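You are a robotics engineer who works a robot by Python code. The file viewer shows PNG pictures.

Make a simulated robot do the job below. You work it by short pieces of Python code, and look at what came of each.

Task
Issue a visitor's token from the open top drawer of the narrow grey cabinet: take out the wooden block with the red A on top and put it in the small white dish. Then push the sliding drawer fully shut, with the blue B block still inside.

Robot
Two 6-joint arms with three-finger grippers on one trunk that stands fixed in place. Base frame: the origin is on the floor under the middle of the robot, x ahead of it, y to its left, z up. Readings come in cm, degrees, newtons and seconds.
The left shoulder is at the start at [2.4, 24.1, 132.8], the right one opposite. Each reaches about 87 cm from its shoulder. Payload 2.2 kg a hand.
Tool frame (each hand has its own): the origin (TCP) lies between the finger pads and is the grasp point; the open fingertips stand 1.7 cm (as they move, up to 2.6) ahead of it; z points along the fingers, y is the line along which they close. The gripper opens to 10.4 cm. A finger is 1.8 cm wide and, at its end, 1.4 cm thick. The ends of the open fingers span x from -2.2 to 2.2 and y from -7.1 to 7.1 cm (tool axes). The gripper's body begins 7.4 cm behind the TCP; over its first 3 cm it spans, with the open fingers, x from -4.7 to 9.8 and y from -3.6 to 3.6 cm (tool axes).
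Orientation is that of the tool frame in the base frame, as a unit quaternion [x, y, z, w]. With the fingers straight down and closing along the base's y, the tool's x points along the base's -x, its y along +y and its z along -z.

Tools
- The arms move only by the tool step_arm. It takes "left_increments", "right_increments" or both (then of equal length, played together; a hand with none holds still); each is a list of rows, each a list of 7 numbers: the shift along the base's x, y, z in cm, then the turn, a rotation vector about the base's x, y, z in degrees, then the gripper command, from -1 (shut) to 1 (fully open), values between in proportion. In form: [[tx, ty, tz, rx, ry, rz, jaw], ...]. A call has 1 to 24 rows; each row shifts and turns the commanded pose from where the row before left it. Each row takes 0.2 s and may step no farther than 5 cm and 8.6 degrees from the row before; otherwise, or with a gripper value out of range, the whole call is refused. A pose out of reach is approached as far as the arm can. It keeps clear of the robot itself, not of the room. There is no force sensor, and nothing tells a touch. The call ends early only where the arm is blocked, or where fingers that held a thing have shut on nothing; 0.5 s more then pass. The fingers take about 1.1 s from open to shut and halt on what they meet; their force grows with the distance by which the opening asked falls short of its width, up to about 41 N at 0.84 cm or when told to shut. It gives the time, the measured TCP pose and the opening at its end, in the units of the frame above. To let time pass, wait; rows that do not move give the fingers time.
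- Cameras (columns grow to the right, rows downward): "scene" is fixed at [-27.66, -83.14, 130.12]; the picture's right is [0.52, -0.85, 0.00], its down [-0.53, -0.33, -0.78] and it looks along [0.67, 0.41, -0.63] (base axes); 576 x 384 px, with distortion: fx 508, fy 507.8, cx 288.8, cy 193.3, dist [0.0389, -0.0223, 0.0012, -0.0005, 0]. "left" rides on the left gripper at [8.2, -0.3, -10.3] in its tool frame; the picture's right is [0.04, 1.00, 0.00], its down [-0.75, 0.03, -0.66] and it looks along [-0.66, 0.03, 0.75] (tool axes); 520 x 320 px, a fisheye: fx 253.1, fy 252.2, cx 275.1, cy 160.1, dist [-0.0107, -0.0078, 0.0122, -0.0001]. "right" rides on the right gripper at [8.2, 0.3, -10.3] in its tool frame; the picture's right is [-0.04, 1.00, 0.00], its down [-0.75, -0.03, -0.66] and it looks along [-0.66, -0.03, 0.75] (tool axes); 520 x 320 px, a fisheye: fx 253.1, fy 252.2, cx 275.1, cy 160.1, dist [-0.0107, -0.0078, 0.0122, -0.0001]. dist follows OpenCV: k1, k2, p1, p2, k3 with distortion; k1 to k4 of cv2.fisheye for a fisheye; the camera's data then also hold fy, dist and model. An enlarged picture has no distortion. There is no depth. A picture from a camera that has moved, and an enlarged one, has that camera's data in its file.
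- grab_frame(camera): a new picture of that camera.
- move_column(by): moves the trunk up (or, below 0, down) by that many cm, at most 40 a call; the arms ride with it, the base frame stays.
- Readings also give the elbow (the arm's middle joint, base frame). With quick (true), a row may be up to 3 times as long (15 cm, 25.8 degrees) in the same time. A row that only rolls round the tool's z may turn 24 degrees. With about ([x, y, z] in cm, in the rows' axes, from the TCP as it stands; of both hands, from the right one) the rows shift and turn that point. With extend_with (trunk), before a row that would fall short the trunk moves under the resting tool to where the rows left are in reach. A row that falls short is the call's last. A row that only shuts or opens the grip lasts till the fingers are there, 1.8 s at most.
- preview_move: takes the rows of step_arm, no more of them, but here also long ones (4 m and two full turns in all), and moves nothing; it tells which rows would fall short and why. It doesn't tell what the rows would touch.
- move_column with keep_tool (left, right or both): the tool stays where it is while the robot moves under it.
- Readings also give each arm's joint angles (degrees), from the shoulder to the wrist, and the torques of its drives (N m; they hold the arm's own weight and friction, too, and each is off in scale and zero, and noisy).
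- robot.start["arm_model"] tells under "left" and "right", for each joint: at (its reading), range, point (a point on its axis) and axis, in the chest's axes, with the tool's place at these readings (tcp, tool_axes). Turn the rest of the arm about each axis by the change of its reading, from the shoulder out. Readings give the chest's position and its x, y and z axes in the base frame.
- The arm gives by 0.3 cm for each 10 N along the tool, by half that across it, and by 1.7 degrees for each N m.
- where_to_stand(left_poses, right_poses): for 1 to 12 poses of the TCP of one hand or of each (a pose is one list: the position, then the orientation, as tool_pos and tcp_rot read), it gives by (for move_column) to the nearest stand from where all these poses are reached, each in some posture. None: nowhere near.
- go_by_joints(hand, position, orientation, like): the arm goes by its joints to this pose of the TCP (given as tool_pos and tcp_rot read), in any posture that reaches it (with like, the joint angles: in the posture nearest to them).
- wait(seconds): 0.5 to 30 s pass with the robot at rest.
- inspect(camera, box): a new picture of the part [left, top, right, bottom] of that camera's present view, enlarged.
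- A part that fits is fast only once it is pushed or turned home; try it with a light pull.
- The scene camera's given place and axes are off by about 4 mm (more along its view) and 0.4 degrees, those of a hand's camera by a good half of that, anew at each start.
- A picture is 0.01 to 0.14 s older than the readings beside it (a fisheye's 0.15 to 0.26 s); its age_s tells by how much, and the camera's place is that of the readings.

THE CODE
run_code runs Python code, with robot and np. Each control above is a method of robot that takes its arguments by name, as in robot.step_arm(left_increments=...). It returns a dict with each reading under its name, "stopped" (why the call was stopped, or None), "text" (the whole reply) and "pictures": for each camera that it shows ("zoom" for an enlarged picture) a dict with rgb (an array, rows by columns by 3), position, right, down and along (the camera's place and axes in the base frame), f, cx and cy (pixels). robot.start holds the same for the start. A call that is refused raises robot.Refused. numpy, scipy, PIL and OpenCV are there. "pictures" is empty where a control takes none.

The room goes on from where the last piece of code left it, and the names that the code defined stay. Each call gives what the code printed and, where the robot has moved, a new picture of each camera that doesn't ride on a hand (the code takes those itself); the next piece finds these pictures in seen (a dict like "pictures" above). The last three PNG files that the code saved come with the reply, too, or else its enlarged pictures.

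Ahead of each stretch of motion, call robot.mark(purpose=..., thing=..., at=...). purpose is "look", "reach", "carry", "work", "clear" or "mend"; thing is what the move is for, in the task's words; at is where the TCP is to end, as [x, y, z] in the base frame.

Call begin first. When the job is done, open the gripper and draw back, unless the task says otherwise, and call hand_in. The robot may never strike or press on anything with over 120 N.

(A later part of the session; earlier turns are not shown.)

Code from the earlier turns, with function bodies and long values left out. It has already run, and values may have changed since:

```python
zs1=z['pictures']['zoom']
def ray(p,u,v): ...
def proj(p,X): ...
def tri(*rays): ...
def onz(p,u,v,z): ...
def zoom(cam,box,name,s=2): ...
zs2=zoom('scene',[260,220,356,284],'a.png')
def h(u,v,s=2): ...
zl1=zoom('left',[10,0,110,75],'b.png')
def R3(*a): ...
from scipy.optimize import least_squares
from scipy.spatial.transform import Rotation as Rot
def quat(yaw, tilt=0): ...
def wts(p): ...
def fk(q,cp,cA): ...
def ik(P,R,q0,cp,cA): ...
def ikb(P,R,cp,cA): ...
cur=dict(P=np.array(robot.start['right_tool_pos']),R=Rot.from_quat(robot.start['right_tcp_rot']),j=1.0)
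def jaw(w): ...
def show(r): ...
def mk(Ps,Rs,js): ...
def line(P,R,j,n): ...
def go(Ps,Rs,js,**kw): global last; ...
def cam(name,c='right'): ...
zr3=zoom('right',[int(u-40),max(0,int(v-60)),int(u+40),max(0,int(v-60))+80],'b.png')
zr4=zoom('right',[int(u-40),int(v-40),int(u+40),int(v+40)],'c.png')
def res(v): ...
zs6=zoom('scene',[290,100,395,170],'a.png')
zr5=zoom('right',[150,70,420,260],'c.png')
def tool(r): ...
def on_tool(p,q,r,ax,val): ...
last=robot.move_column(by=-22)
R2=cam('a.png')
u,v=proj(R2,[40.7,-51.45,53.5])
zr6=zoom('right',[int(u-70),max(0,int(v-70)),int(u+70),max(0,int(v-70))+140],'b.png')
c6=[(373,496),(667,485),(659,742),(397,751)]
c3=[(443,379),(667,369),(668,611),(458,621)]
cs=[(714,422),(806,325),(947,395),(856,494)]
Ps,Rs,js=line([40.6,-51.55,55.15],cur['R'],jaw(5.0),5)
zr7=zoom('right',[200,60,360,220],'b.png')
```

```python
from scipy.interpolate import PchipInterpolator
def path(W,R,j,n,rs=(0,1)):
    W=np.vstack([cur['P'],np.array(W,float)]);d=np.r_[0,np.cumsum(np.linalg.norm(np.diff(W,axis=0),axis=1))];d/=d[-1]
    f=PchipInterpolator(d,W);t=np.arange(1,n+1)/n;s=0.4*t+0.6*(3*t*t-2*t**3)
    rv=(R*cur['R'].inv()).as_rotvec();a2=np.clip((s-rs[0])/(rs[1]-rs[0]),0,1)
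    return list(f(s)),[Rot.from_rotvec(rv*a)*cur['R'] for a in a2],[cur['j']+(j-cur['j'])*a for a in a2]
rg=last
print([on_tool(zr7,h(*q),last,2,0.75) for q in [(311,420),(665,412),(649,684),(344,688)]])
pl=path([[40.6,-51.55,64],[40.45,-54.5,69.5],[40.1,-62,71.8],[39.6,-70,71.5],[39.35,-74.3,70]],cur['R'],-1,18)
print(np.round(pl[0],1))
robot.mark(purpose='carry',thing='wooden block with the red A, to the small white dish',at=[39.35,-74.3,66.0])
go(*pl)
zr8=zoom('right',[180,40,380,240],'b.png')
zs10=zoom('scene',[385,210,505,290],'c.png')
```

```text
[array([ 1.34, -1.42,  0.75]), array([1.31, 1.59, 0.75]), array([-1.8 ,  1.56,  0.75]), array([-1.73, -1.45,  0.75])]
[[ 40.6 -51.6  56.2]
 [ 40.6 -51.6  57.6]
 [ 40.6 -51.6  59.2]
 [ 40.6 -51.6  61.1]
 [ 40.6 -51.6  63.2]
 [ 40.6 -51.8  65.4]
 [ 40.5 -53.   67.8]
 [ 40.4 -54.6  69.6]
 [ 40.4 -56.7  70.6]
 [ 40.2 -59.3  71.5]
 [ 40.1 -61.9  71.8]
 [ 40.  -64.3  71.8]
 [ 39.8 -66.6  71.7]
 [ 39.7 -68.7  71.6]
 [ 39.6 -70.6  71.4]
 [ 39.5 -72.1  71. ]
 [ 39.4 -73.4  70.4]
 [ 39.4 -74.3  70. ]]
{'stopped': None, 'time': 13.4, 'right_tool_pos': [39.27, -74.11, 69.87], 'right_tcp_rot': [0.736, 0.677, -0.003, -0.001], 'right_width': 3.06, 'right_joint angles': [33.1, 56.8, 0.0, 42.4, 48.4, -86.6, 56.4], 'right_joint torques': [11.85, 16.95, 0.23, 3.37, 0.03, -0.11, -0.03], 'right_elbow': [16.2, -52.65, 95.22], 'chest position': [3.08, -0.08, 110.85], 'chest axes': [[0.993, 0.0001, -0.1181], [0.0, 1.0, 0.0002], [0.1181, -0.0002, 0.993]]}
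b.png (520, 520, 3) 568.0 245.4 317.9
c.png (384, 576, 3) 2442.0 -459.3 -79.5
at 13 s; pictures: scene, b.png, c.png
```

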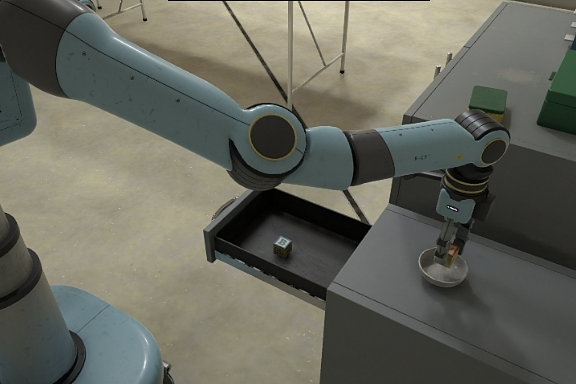

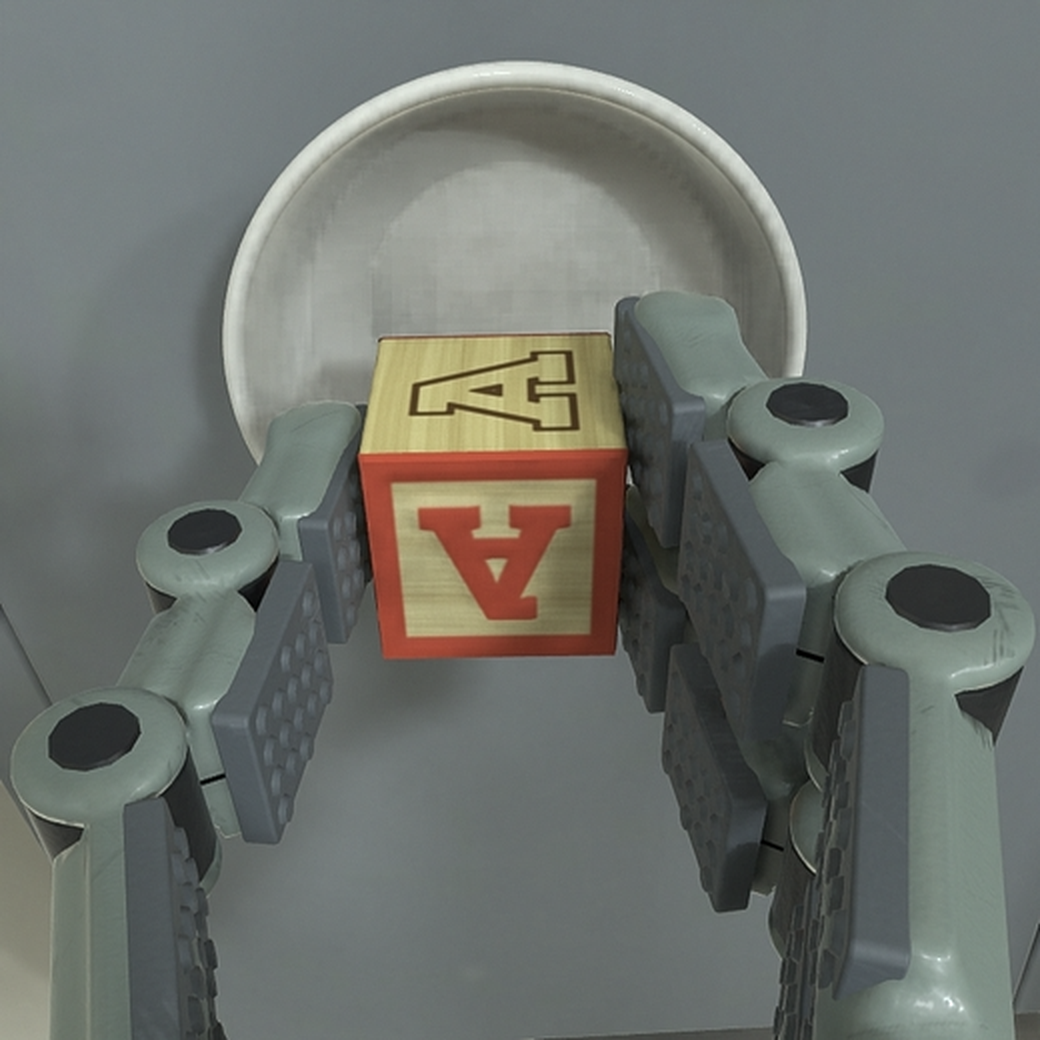

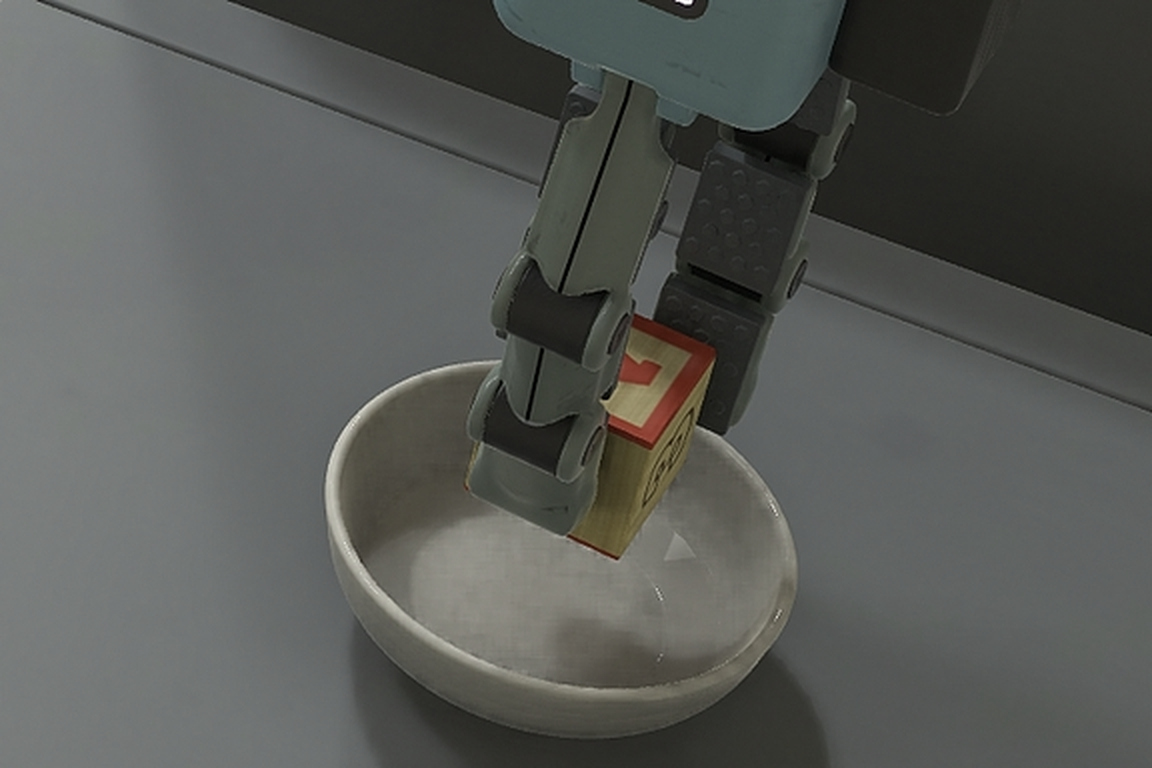

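```python
rim3=[(222,335),(806,320),(520,61),(300,152),(735,152),(254,463),(400,84),(640,86)]
for z in (64.3,64.7,65.1):
    X=np.array([onz(zr8,*h(*q),z) for q in rim3])
    s=least_squares(lambda v:np.hypot(X[:,0]-v[0],X[:,1]-v[1])-v[2],[39,-74,4]);print(z,s.x.round(2),np.abs(s.fun).max().round(2))
fl=[(372,290),(660,285),(515,161),(410,205),(620,202)]
for z in (61.7,62,62.3,62.6):
    X=np.array([onz(zr8,*h(*q),z) for q in fl])
    s=least_squares(lambda v:np.hypot(X[:,0]-v[0],X[:,1]-v[1])-v[2],[39,-74,2]);print(z,s.x.round(2),np.abs(s.fun).max().round(2), onz(zr4,*h(482,610),z),onz(zr4,*h(311,495),z),onz(zr4,*h(655,495),z))
for zz in (0.6,0.75,0.9): print([on_tool(zr8,h(*q),last,2,zz) for q in [(358,455),(627,449),(615,654),(383,658)]],[on_tool(zr8,h(*q),last,2,zz+3) for q in [(379,337),(610,333)]])
```

```text
64.3 [ 39.63 -74.4    4.48] 0.03
64.7 [ 39.65 -74.18   4.37] 0.03
65.1 [ 39.67 -73.97   4.26] 0.03
61.7 [ 39.69 -74.51   2.48] 0.0 [ 39.28 -77.58  61.7 ] [ 37.13 -74.91  61.7 ] [ 41.9  -75.48  61.7 ]
62 [ 39.7  -74.37   2.44] 0.0 [ 39.3  -77.24  62.  ] [ 37.17 -74.6   62.  ] [ 41.9  -75.16  62.  ]
62.3 [ 39.71 -74.23   2.41] 0.01 [ 39.33 -76.91  62.3 ] [ 37.22 -74.29  62.3 ] [ 41.89 -74.84  62.3 ]
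62.6 [ 39.72 -74.09   2.37] 0.01 [ 39.35 -76.57  62.6 ] [ 37.26 -73.97  62.6 ] [ 41.89 -74.52  62.6 ]
[array([ 1.51, -1.35,  0.6 ]), array([1.47, 1.66, 0.6 ]), array([-1.6 ,  1.63,  0.6 ]), array([-1.56, -1.38,  0.6 ])] [array([ 1.46, -1.34,  3.6 ]), array([1.4 , 1.71, 3.6 ])]
[array([ 1.42, -1.38,  0.75]), array([1.38, 1.68, 0.75]), array([-1.74,  1.64,  0.75]), array([-1.69, -1.41,  0.75])] [array([ 1.39, -1.36,  3.75]), array([1.32, 1.72, 3.75])]
[array([ 1.33, -1.4 ,  0.9 ]), array([1.29, 1.69, 0.9 ]), array([-1.87,  1.66,  0.9 ]), array([-1.83, -1.43,  0.9 ])] [array([ 1.31, -1.38,  3.9 ]), array([1.25, 1.74, 3.9 ])]
at 13 s; pictures: none, as the robot has not moved
```

```python
robot.mark(purpose='carry',thing='wooden block with the red A, into the small white dish',at=[39.4,-74.15,65.8])
d=np.array([39.38,-74.15,65.8])-np.array(last['right_tool_pos'])
go(*line(cur['P']+d,cur['R'],-1,6))
zr9=zoom('right',[180,40,380,240],'b.png')
zs11=zoom('scene',[395,225,491,289],'c.png')
```

```text
{'stopped': None, 'time': 14.9, 'right_tool_pos': [39.47, -74.2, 66.3], 'right_tcp_rot': [0.736, 0.677, -0.003, -0.004], 'right_width': 3.06, 'right_joint angles': [39.3, 52.8, 0.0, 30.8, 42.6, -81.1, 50.9], 'right_joint torques': [9.68, 13.21, 0.36, 2.92, 0.09, 0.69, -0.04], 'right_elbow': [18.88, -51.35, 94.98], 'chest position': [2.97, 0.09, 110.89], 'chest axes': [[0.9931, -0.0001, -0.1172], [0.0, 1.0, -0.0012], [0.1172, 0.0012, 0.9931]]}
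b.png (520, 520, 3) 568.0 245.4 317.9
c.png (384, 576, 3) 3051.0 -633.9 -188.7
at 15 s; pictures: scene, b.png, c.png
```

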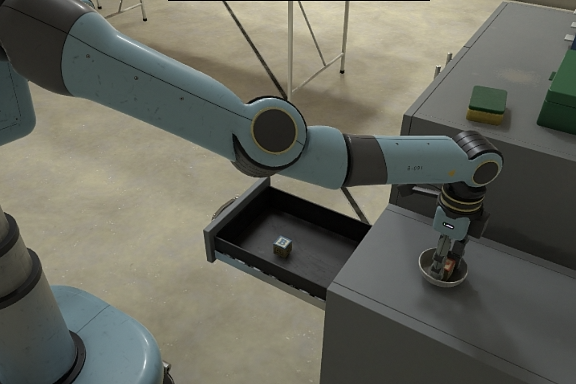

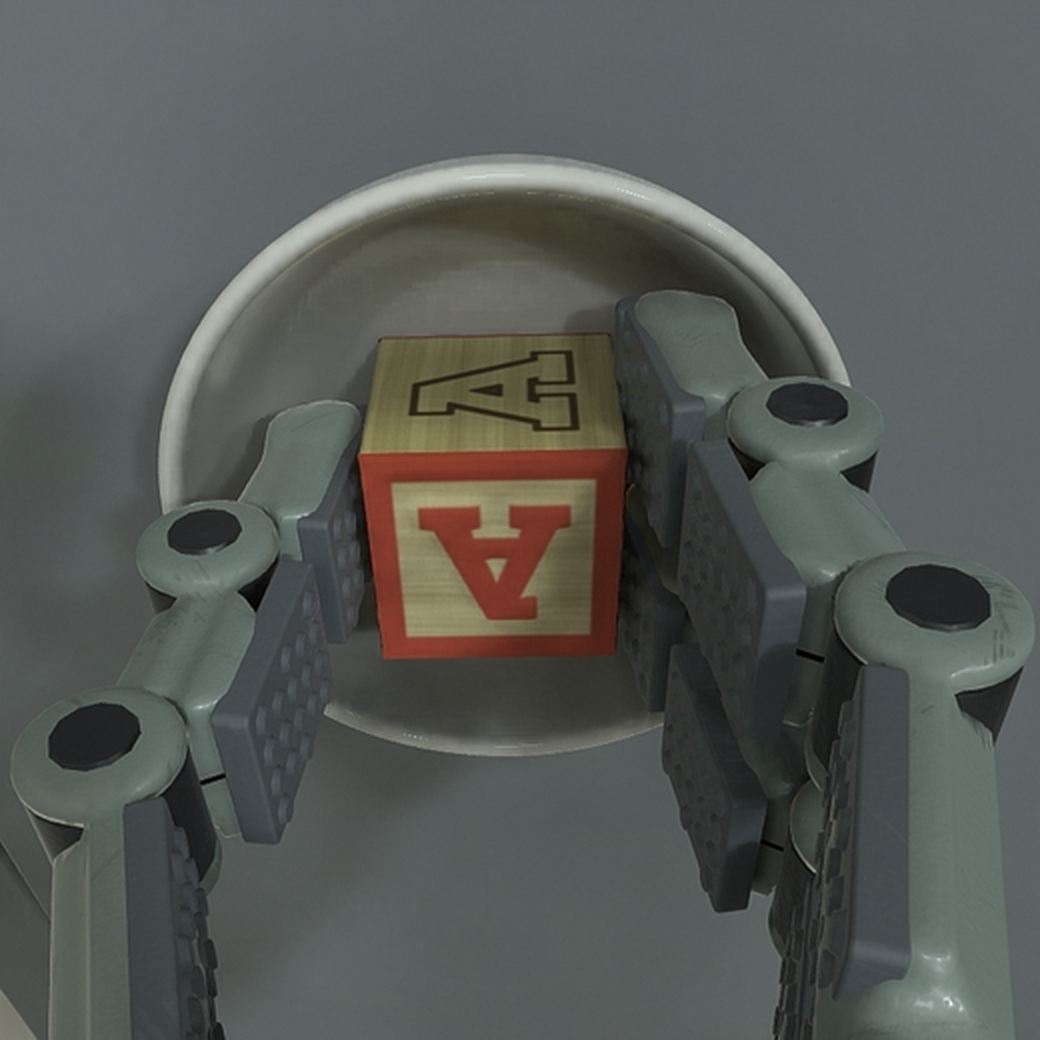

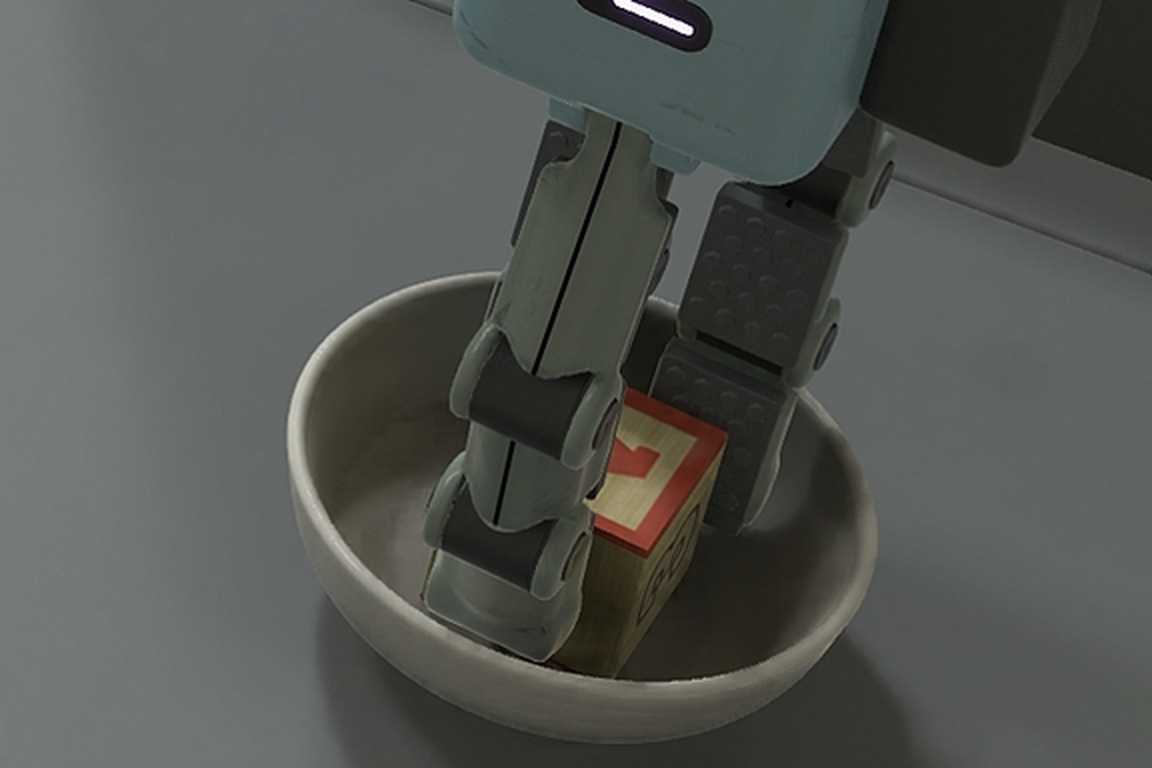

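```python
def ony(p,u,v,y):
    o,d=ray(p,u,v);return (o+d*(y-o[1])/d[1]).round(2)
print('bases',ony(zl1,*h(240,515),-28.7),ony(zl1,*h(440,802),-28.7))
print('front',[ony(zl1,*h(*q),-28.7) for q in [(232,351),(577,906),(441,930)]])
zh=ony(zl1,*h(440,802),-28.7)[2]
print('bar',[onz(zl1,*h(*q),zh) for q in [(300,531),(350,572),(400,645),(440,705),(475,765),(480,792)]])
print('bar scene',[onz(zs1,*q,zh) for q in [(104,137),(115,123),(135,105),(152,95)]])
print('lower handles',[ony(zl1,*h(*q),-58.2) for q in [(440,621),(530,772),(536,638),(608,771)]])
cp=np.array(last['chest position']);cA=last['chest axes']
def quat2(yaw,pitch): return Rot.from_euler('y',-pitch,degrees=True)*quat(yaw)
for pit in (0,10):
  for P in ([39.5,-74.2,72],[39.4,-60,71],[39.3,-45,68],[39.3,-30,65.5],[39.3,-23,64],[39.3,-20.5,60],[39.3,-20.5,55.5],[39.3,-35,55.5],[39.3,-53,55.5]):
    q,e=ikb(P,quat2(-90,pit),cp,cA);print(pit,P,q.round(0),round(e,2),fk(q,cp,cA)[2][3].round(0))
W=[[39.5,-74.2,72],[39.4,-60,71],[39.3,-45,68],[39.3,-30,65.5],[39.3,-23,64],[39.3,-20.5,60],[39.3,-20.5,55.5],[39.3,-35,55.5],[39.3,-53.5,55.5]]
print(robot.preview_move(right_increments=mk([np.array(w) for w in W],[quat(-90)]*len(W),[0]*len(W)))['text'])
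```

```text
bases [ 34.7  -28.7   54.92] [ 45.72 -28.7   54.82]
front [array([ 28.77, -28.7 ,  50.24]), array([ 51.82, -28.7 ,  50.43]), array([ 51.71, -28.7 ,  59.74])]
bar [array([ 35.09, -26.36,  54.82]), array([ 36.37, -25.18,  54.82]), array([ 38.95, -25.  ,  54.82]), array([ 41.28, -24.9 ,  54.82]), array([ 43.86, -25.09,  54.82]), array([ 45.13, -25.84,  54.82])]
bar scene [array([ 36.6 , -24.3 ,  54.82]), array([ 38.72, -23.95,  54.82]), array([ 41.84, -23.97,  54.82]), array([ 43.91, -24.47,  54.82])]
lower handles [array([ 34.73, -58.2 ,  17.  ]), array([ 45.67, -58.2 ,  17.03]), array([ 34.77, -58.2 ,   7.33]), array([ 45.62, -58.2 ,   7.19])]
0 [39.5, -74.2, 72] [ 33.  58.   0.  44.  49. -89.  53.] 0.0 [ 16. -53.  96.]
0 [39.4, -60, 71] [  7.  62.   0.  84.  62. -88.  85.] 0.0 [  8. -54.  95.]
0 [39.3, -45, 68] [  6.  45.   0. 104.  45. -99. 100.] 0.0 [  8. -48.  86.]
0 [39.3, -30, 65.5] [   8.   13.    0.  111.   15. -112.   95.] 0.0 [  9. -32.  77.]
0 [39.3, -23, 64] [   8.   -2.    0.  110.   -2. -111.   89.] 0.0 [  9. -23.  76.]
0 [39.3, -20.5, 60] [   6.   -7.    0.  104.   -7. -104.   88.] 0.0 [  8. -20.  77.]
0 [39.3, -20.5, 55.5] [  6.  -6.   0.  97.  -6. -96.  89.] 0.0 [  7. -20.  77.]
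0 [39.3, -35, 55.5] [  6.  18.   0.  94.  18. -93.  91.] 0.0 [  8. -35.  78.]
0 [39.3, -53, 55.5] [ 10.  39.   0.  74.  40. -80.  80.] 0.0 [  9. -46.  84.]
10 [39.5, -74.2, 72] [ 18.  65.   0.  54.  69. -76.  57.] 0.0 [ 11. -55.  97.]
10 [39.4, -60, 71] [ -9.  75.   0.  90.  75. -64.  90.] 0.0 [  5. -57. 101.]
10 [39.3, -45, 68] [ -3.  52.   0. 109.  48. -83. 105.] 0.0 [  4. -51.  89.]
10 [39.3, -30, 65.5] [   2.   15.    0.  117.   15. -102.   97.] 0.0 [  5. -33.  78.]
10 [39.3, -23, 64] [   2.   -3.    0.  116.   -2. -101.   89.] 0.0 [  5. -23.  76.]
10 [39.3, -20.5, 60] [  0.  -8.   0. 110.  -7. -93.  87.] 0.0 [  4. -19.  77.]
10 [39.3, -20.5, 55.5] [ -0.  -7.   0. 102.  -6. -85.  89.] 0.0 [  4. -20.  77.]
10 [39.3, -35, 55.5] [ -1.  20.   0.  99.  19. -82.  93.] 0.0 [  4. -36.  78.]
10 [39.3, -53, 55.5] [  1.  43.   0.  80.  45. -68.  83.] 0.0 [  6. -47.  85.]
every row is in reach
at 15 s; pictures: scene
```

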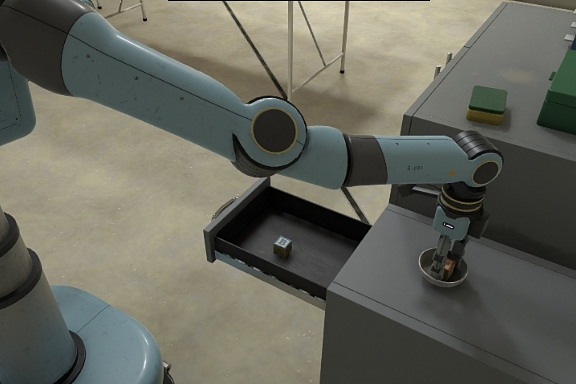

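```python
robot.mark(purpose='clear',thing='wooden block with the red A, in the dish',at=[39.4,-74.2,70.8])
P0=cur['P'].copy();R_=cur['R'];jo=jaw(3.8)
Ps=[P0+[0,0,0.4],P0+[0,0,0.4]]+[P0+[0,0,z] for z in (1.0,2.0,3.2,4.3,5.0)]
go(Ps,[R_]*7,[jo]*7)
zr10=zoom('right',[180,40,380,240],'b.png')
zs12=zoom('scene',[385,210,505,290],'c.png')
```

```text
{'stopped': None, 'time': 16.5, 'right_tool_pos': [39.35, -74.37, 70.87], 'right_tcp_rot': [0.736, 0.677, -0.004, -0.003], 'right_width': 3.77, 'right_joint angles': [33.7, 57.3, 0.0, 42.8, 48.3, -87.8, 56.5], 'right_joint torques': [11.8, 17.76, 0.13, 3.95, 0.01, -0.28, -0.13], 'right_elbow': [16.15, -53.0, 95.3], 'chest position': [3.21, -0.1, 110.93], 'chest axes': [[0.993, 0.0, -0.118], [0.0, 1.0, 0.0002], [0.118, -0.0001, 0.993]]}
b.png (520, 520, 3) 568.0 245.4 317.9
c.png (384, 576, 3) 2442.0 -459.3 -79.5
at 17 s; pictures: scene, b.png, c.png
```

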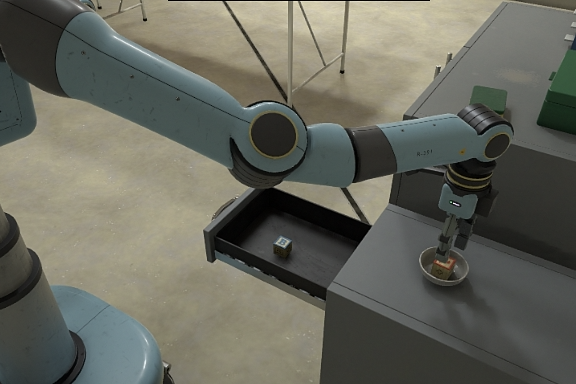

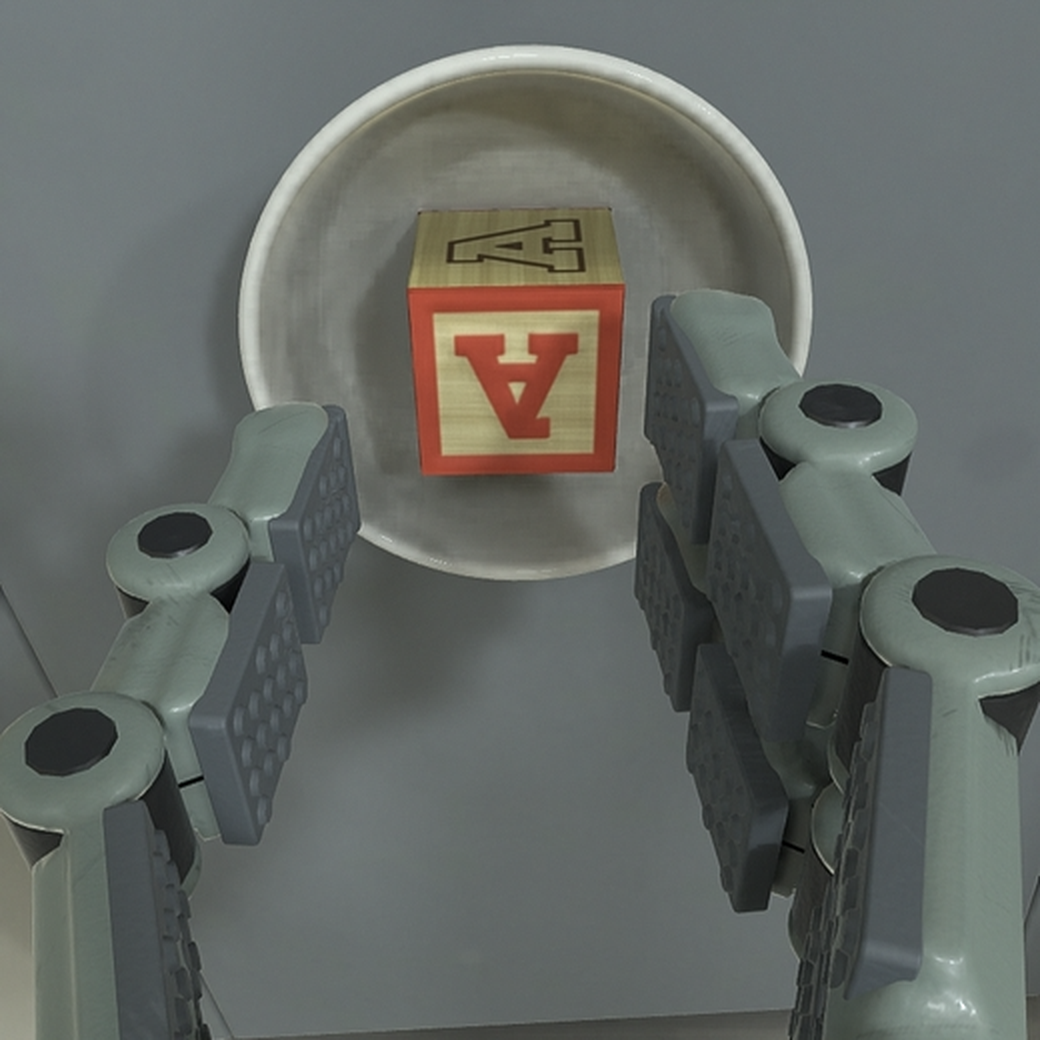

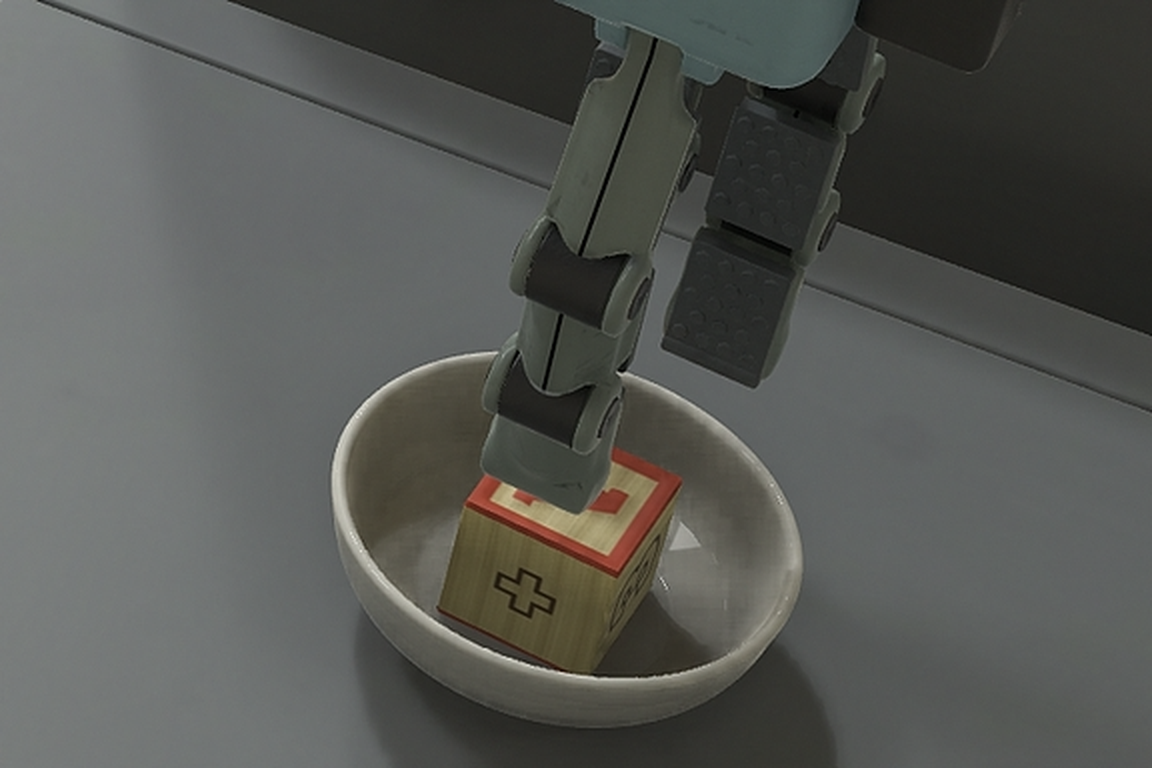

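```python
cur['P']=np.array(last['right_tool_pos'])
pl=path([[39.35,-62,70.3],[39.4,-45,68],[39.4,-30,65.3],[39.4,-23,63.2],[39.4,-20.1,59.5],[39.4,-19.9,55.9]],quat(-90),-1,20,rs=(0.1,0.8))
rows=mk(*pl);print(np.round(pl[0],1), max(np.linalg.norm(r[:3]) for r in rows))
t=robot.preview_move(right_increments=rows)['text'];print(t)
if 'every row' in t:
    robot.mark(purpose='reach',thing='handle of the open top drawer',at=[39.4,-19.9,55.9])
    go(*pl)
    R3_=cam('a.png')
    zr11=zoom('right',[140,60,420,300],'b.png')
    zs13=zoom('scene',[160,165,310,265],'c.png')
```

```text
[[ 39.4 -72.9  70.8]
 [ 39.4 -70.9  70.8]
 [ 39.4 -68.5  70.7]
 [ 39.4 -65.8  70.5]
 [ 39.4 -62.7  70.3]
 [ 39.4 -59.3  70.1]
 [ 39.4 -55.8  69.7]
 [ 39.4 -52.   69.1]
 [ 39.4 -48.2  68.5]
 [ 39.4 -44.3  67.9]
 [ 39.4 -40.5  67.3]
 [ 39.4 -36.7  66.6]
 [ 39.4 -33.   65.9]
 [ 39.4 -29.5  65.2]
 [ 39.4 -26.   64.4]
 [ 39.4 -23.2  63.3]
 [ 39.4 -21.1  61.5]
 [ 39.4 -20.1  59.3]
 [ 39.4 -19.9  57.5]
 [ 39.4 -19.9  55.9]] 3.9215594110584093
every row is in reach
{'stopped': None, 'time': 21.0, 'right_tool_pos': [39.38, -19.7, 55.78], 'right_tcp_rot': [0.706, 0.708, -0.004, 0.0], 'right_width': 0.02, 'right_joint angles': [6.2, -7.6, 0.0, 96.9, -7.9, -96.6, 88.9], 'right_joint torques': [8.47, -2.8, -0.37, 6.49, 0.17, -0.19, -0.04], 'right_elbow': [7.8, -19.74, 76.5], 'chest position': [3.21, -0.08, 110.93], 'chest axes': [[0.993, 0.0, -0.118], [0.0, 1.0, 0.0], [0.118, 0.0, 0.993]]}
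b.png (520, 520, 3) 365.6 248.1 216.0
c.png (384, 576, 3) 1952.4 493.9 108.6
at 21 s; pictures: scene, a.png, b.png, c.png
```

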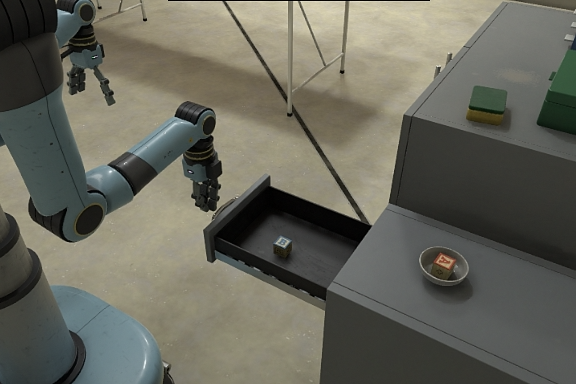

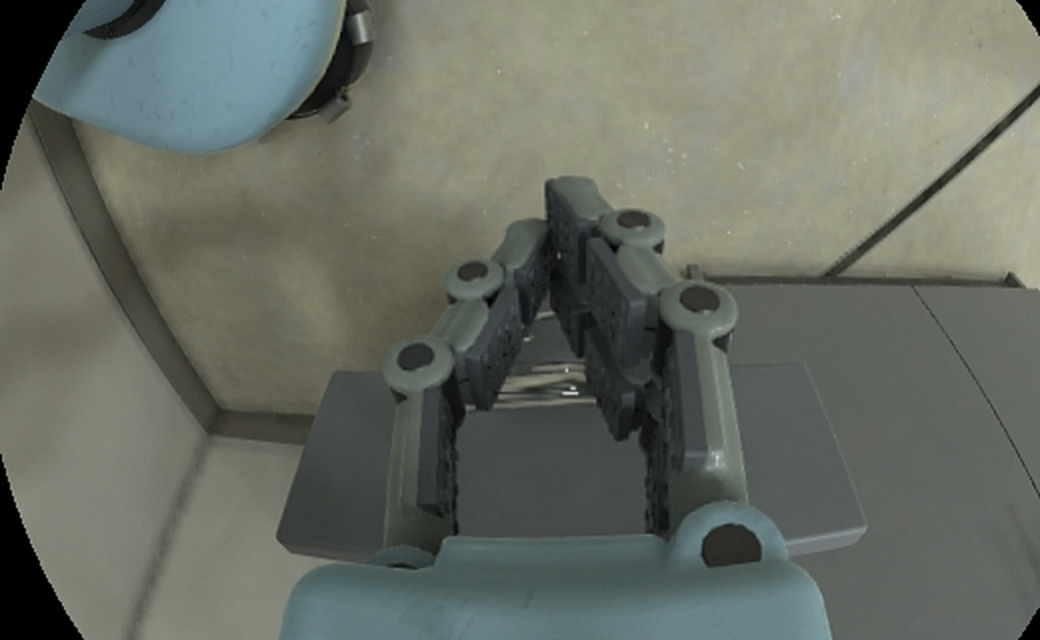

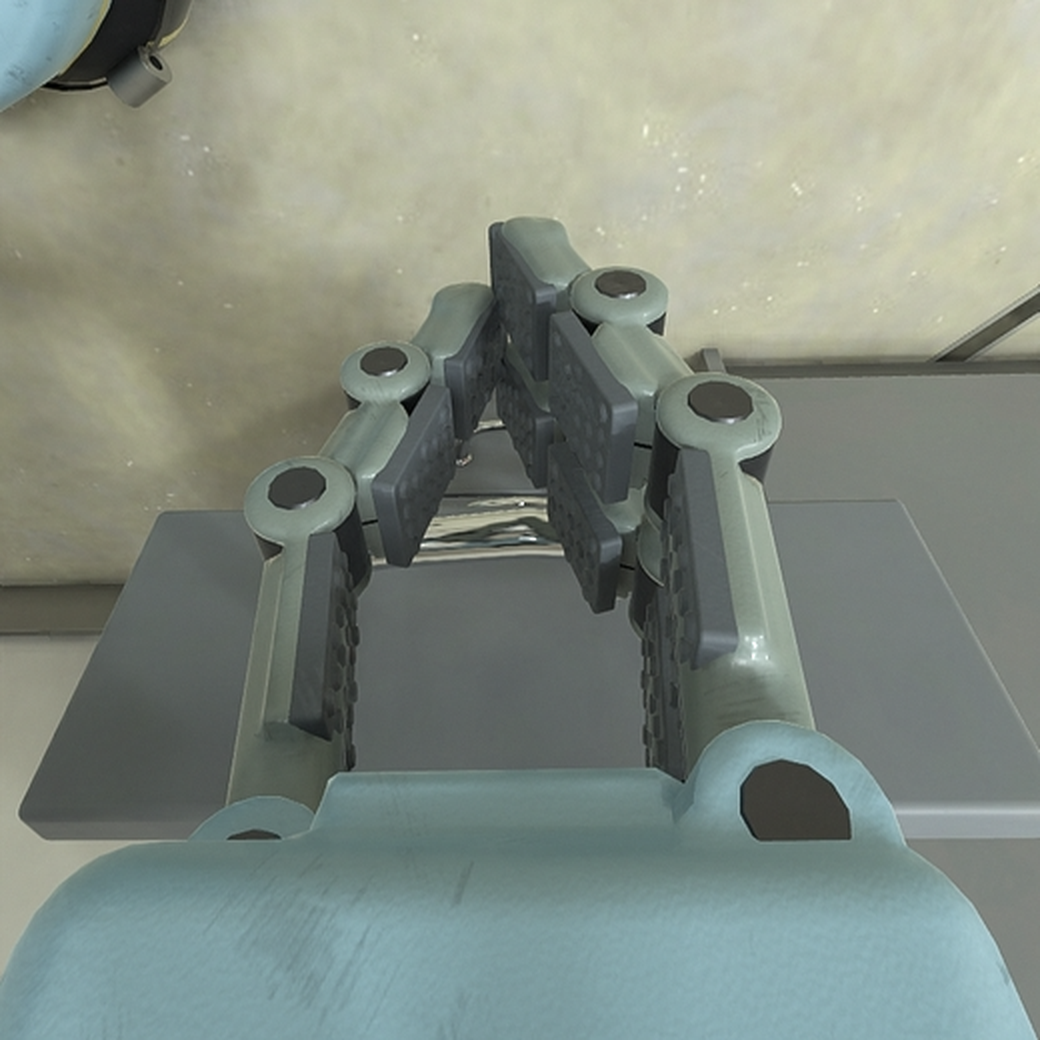

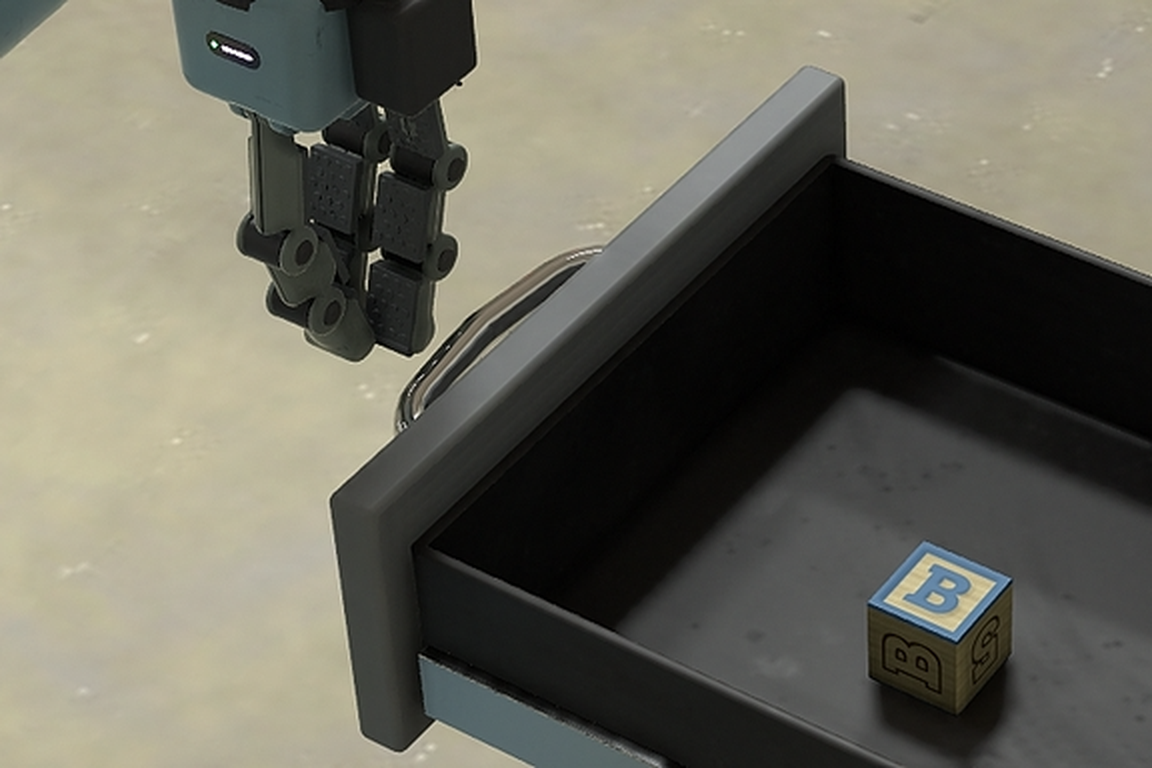

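```python
print('bar',ony(zr11,*h(520,526),-24.8), 'front',[ony(R3_,*h(*q),-28.7) for q in [(277,537),(867,526),(333,372),(806,364)]])
pl=line([39.4,-50.6,55.9],cur['R'],-1,22)
t=robot.preview_move(right_increments=mk(*pl))['text'];print(t)
robot.mark(purpose='work',thing='top drawer, pushed shut',at=[39.4,-51.8,55.9])
go(*pl)
R4=cam('a.png')
zr12=zoom('right',[110,60,450,320],'b.png')
zs14=zoom('scene',[270,190,435,350],'c.png')
```

```text
bar [ 39.98 -24.8   54.41] front [array([ 28.31, -28.7 ,  59.29]), array([ 51.86, -28.7 ,  59.42]), array([ 28.27, -28.7 ,  50.04]), array([ 51.99, -28.7 ,  50.31])]
every row is in reach
{'stopped': None, 'time': 25.9, 'right_tool_pos': [39.53, -50.55, 55.82], 'right_tcp_rot': [0.706, 0.708, -0.004, -0.001], 'right_width': 0.02, 'right_joint angles': [8.4, 37.3, 0.0, 78.9, 37.4, -83.0, 83.2], 'right_joint torques': [8.97, 11.26, 0.16, 5.07, 0.01, -0.24, -0.01], 'right_elbow': [8.76, -44.84, 83.44], 'chest position': [3.22, -0.1, 110.93], 'chest axes': [[0.993, -0.0001, -0.1181], [0.0001, 1.0, 0.0001], [0.1181, -0.0001, 0.993]]}
b.png (520, 520, 3) 266.2 248.6 204.0
c.png (384, 576, 3) 1224.1 134.9 8.0
at 26 s; pictures: scene, a.png, b.png, c.png
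```

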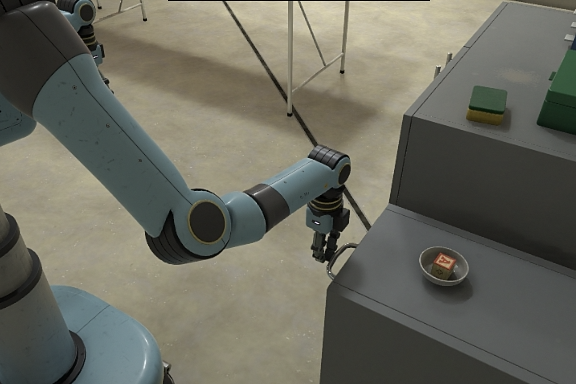

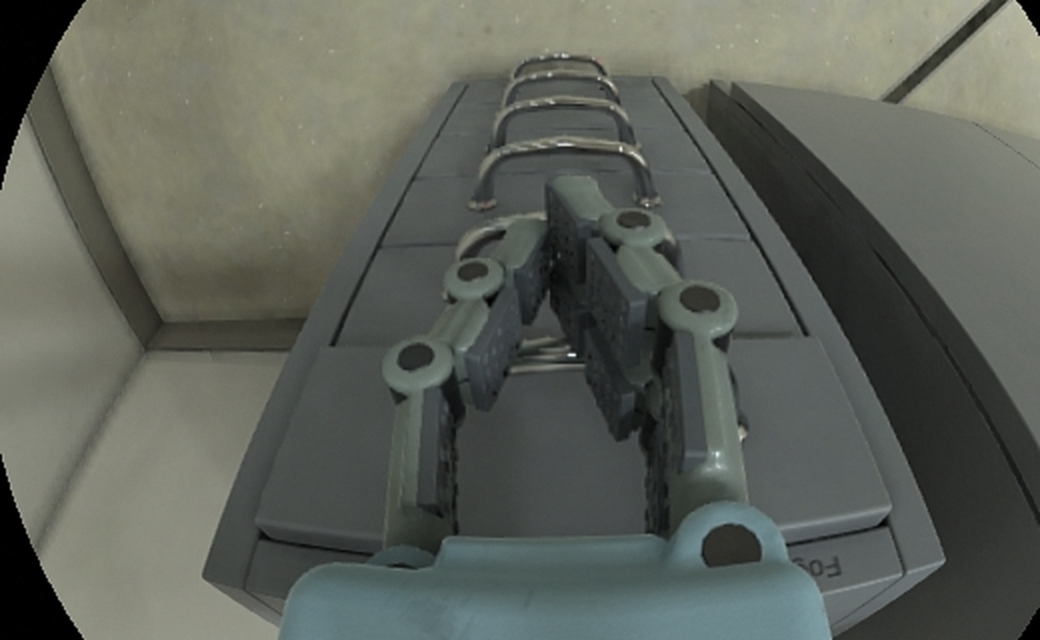

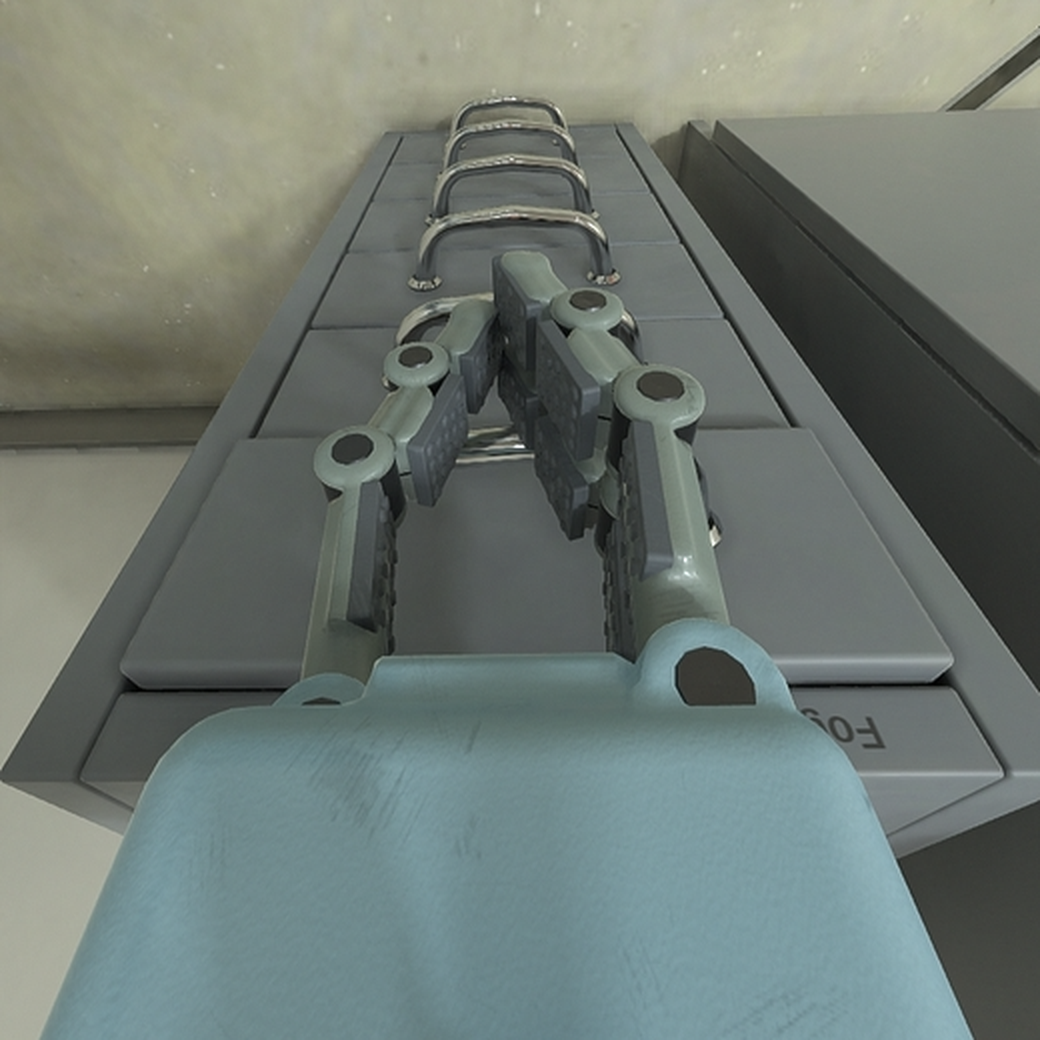

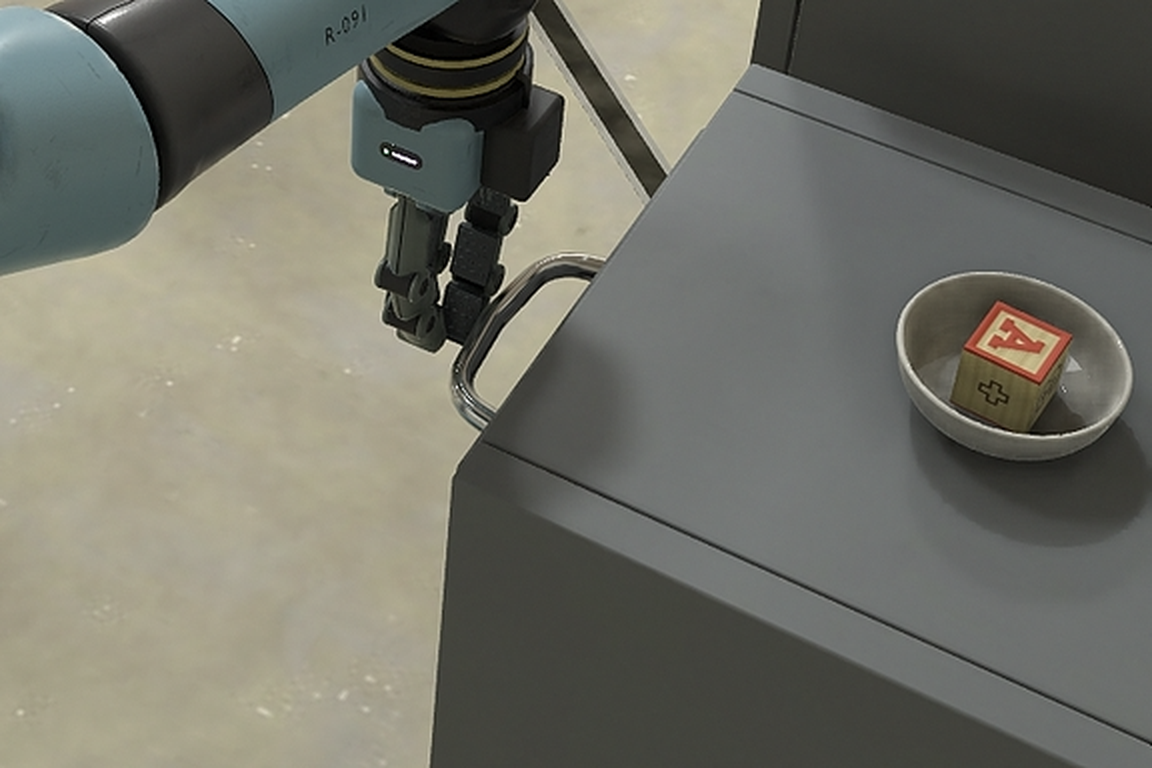

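```python
for y in (-57,-57.3,-57.6,-57.9,-58.2):
    F=[ony(zr12,*h(*q),y) for q in [(120,666),(953,662),(237,439),(813,429)]]
    C=[ony(zr12,*h(*q),y) for q in [(81,780),(1004,773),(308,328),(727,320)]]
    print(y,'front w',(F[1]-F[0])[0].round(2),(F[3]-F[2])[0].round(2),'z',F[0][2],F[1][2],F[2][2],'| cab',(C[1]-C[0])[0].round(2),(C[3]-C[2])[0].round(2),C[0][2],C[1][2])
```

```text
-57 front w 22.41 22.75 z 59.66 59.83 50.72 | cab 21.48 21.32 62.32 62.31
-57.3 front w 22.87 23.22 z 59.53 59.7 50.41 | cab 21.92 21.77 62.24 62.23
-57.6 front w 23.33 23.69 z 59.4 59.57 50.09 | cab 22.36 22.2 62.17 62.16
-57.9 front w 23.79 24.14 z 59.27 59.45 49.78 | cab 22.8 22.64 62.09 62.08
-58.2 front w 24.24 24.61 z 59.14 59.32 49.47 | cab 23.24 23.07 62.02 62.0
at 26 s; pictures: none, as the robot has not moved
```

```python
robot.mark(purpose='work',thing='top drawer, pushed fully shut',at=[39.4,-51.7,55.9])
go(*line(cur['P']+[0,-1.15,0],cur['R'],-1,4))
zr13=zoom('right',[110,60,450,320],'b.png')
zr14=zoom('right',[95,140,225,300],'a.png')
zr15=zoom('right',[360,140,490,300],'c.png')
```

```text
{'stopped': None, 'time': 26.9, 'right_tool_pos': [39.53, -51.52, 55.85], 'right_tcp_rot': [0.707, 0.708, -0.002, -0.001], 'right_width': 0.02, 'right_joint angles': [8.8, 38.3, 0.0, 77.4, 38.6, -82.3, 82.1], 'right_joint torques': [8.71, 13.65, 0.27, 4.11, -0.28, -0.01, -0.04], 'right_elbow': [9.02, -45.32, 83.78], 'chest position': [3.22, -0.09, 110.93], 'chest axes': [[0.993, 0.0001, -0.1181], [-0.0001, 1.0, 0.0001], [0.1181, -0.0001, 0.993]]}
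b.png (520, 520, 3) 266.2 248.6 204.0
a.png (520, 520, 3) 586.1 615.4 57.2
c.png (520, 520, 3) 512.8 -179.7 59.0
at 27 s; pictures: scene, b.png, a.png, c.png
```

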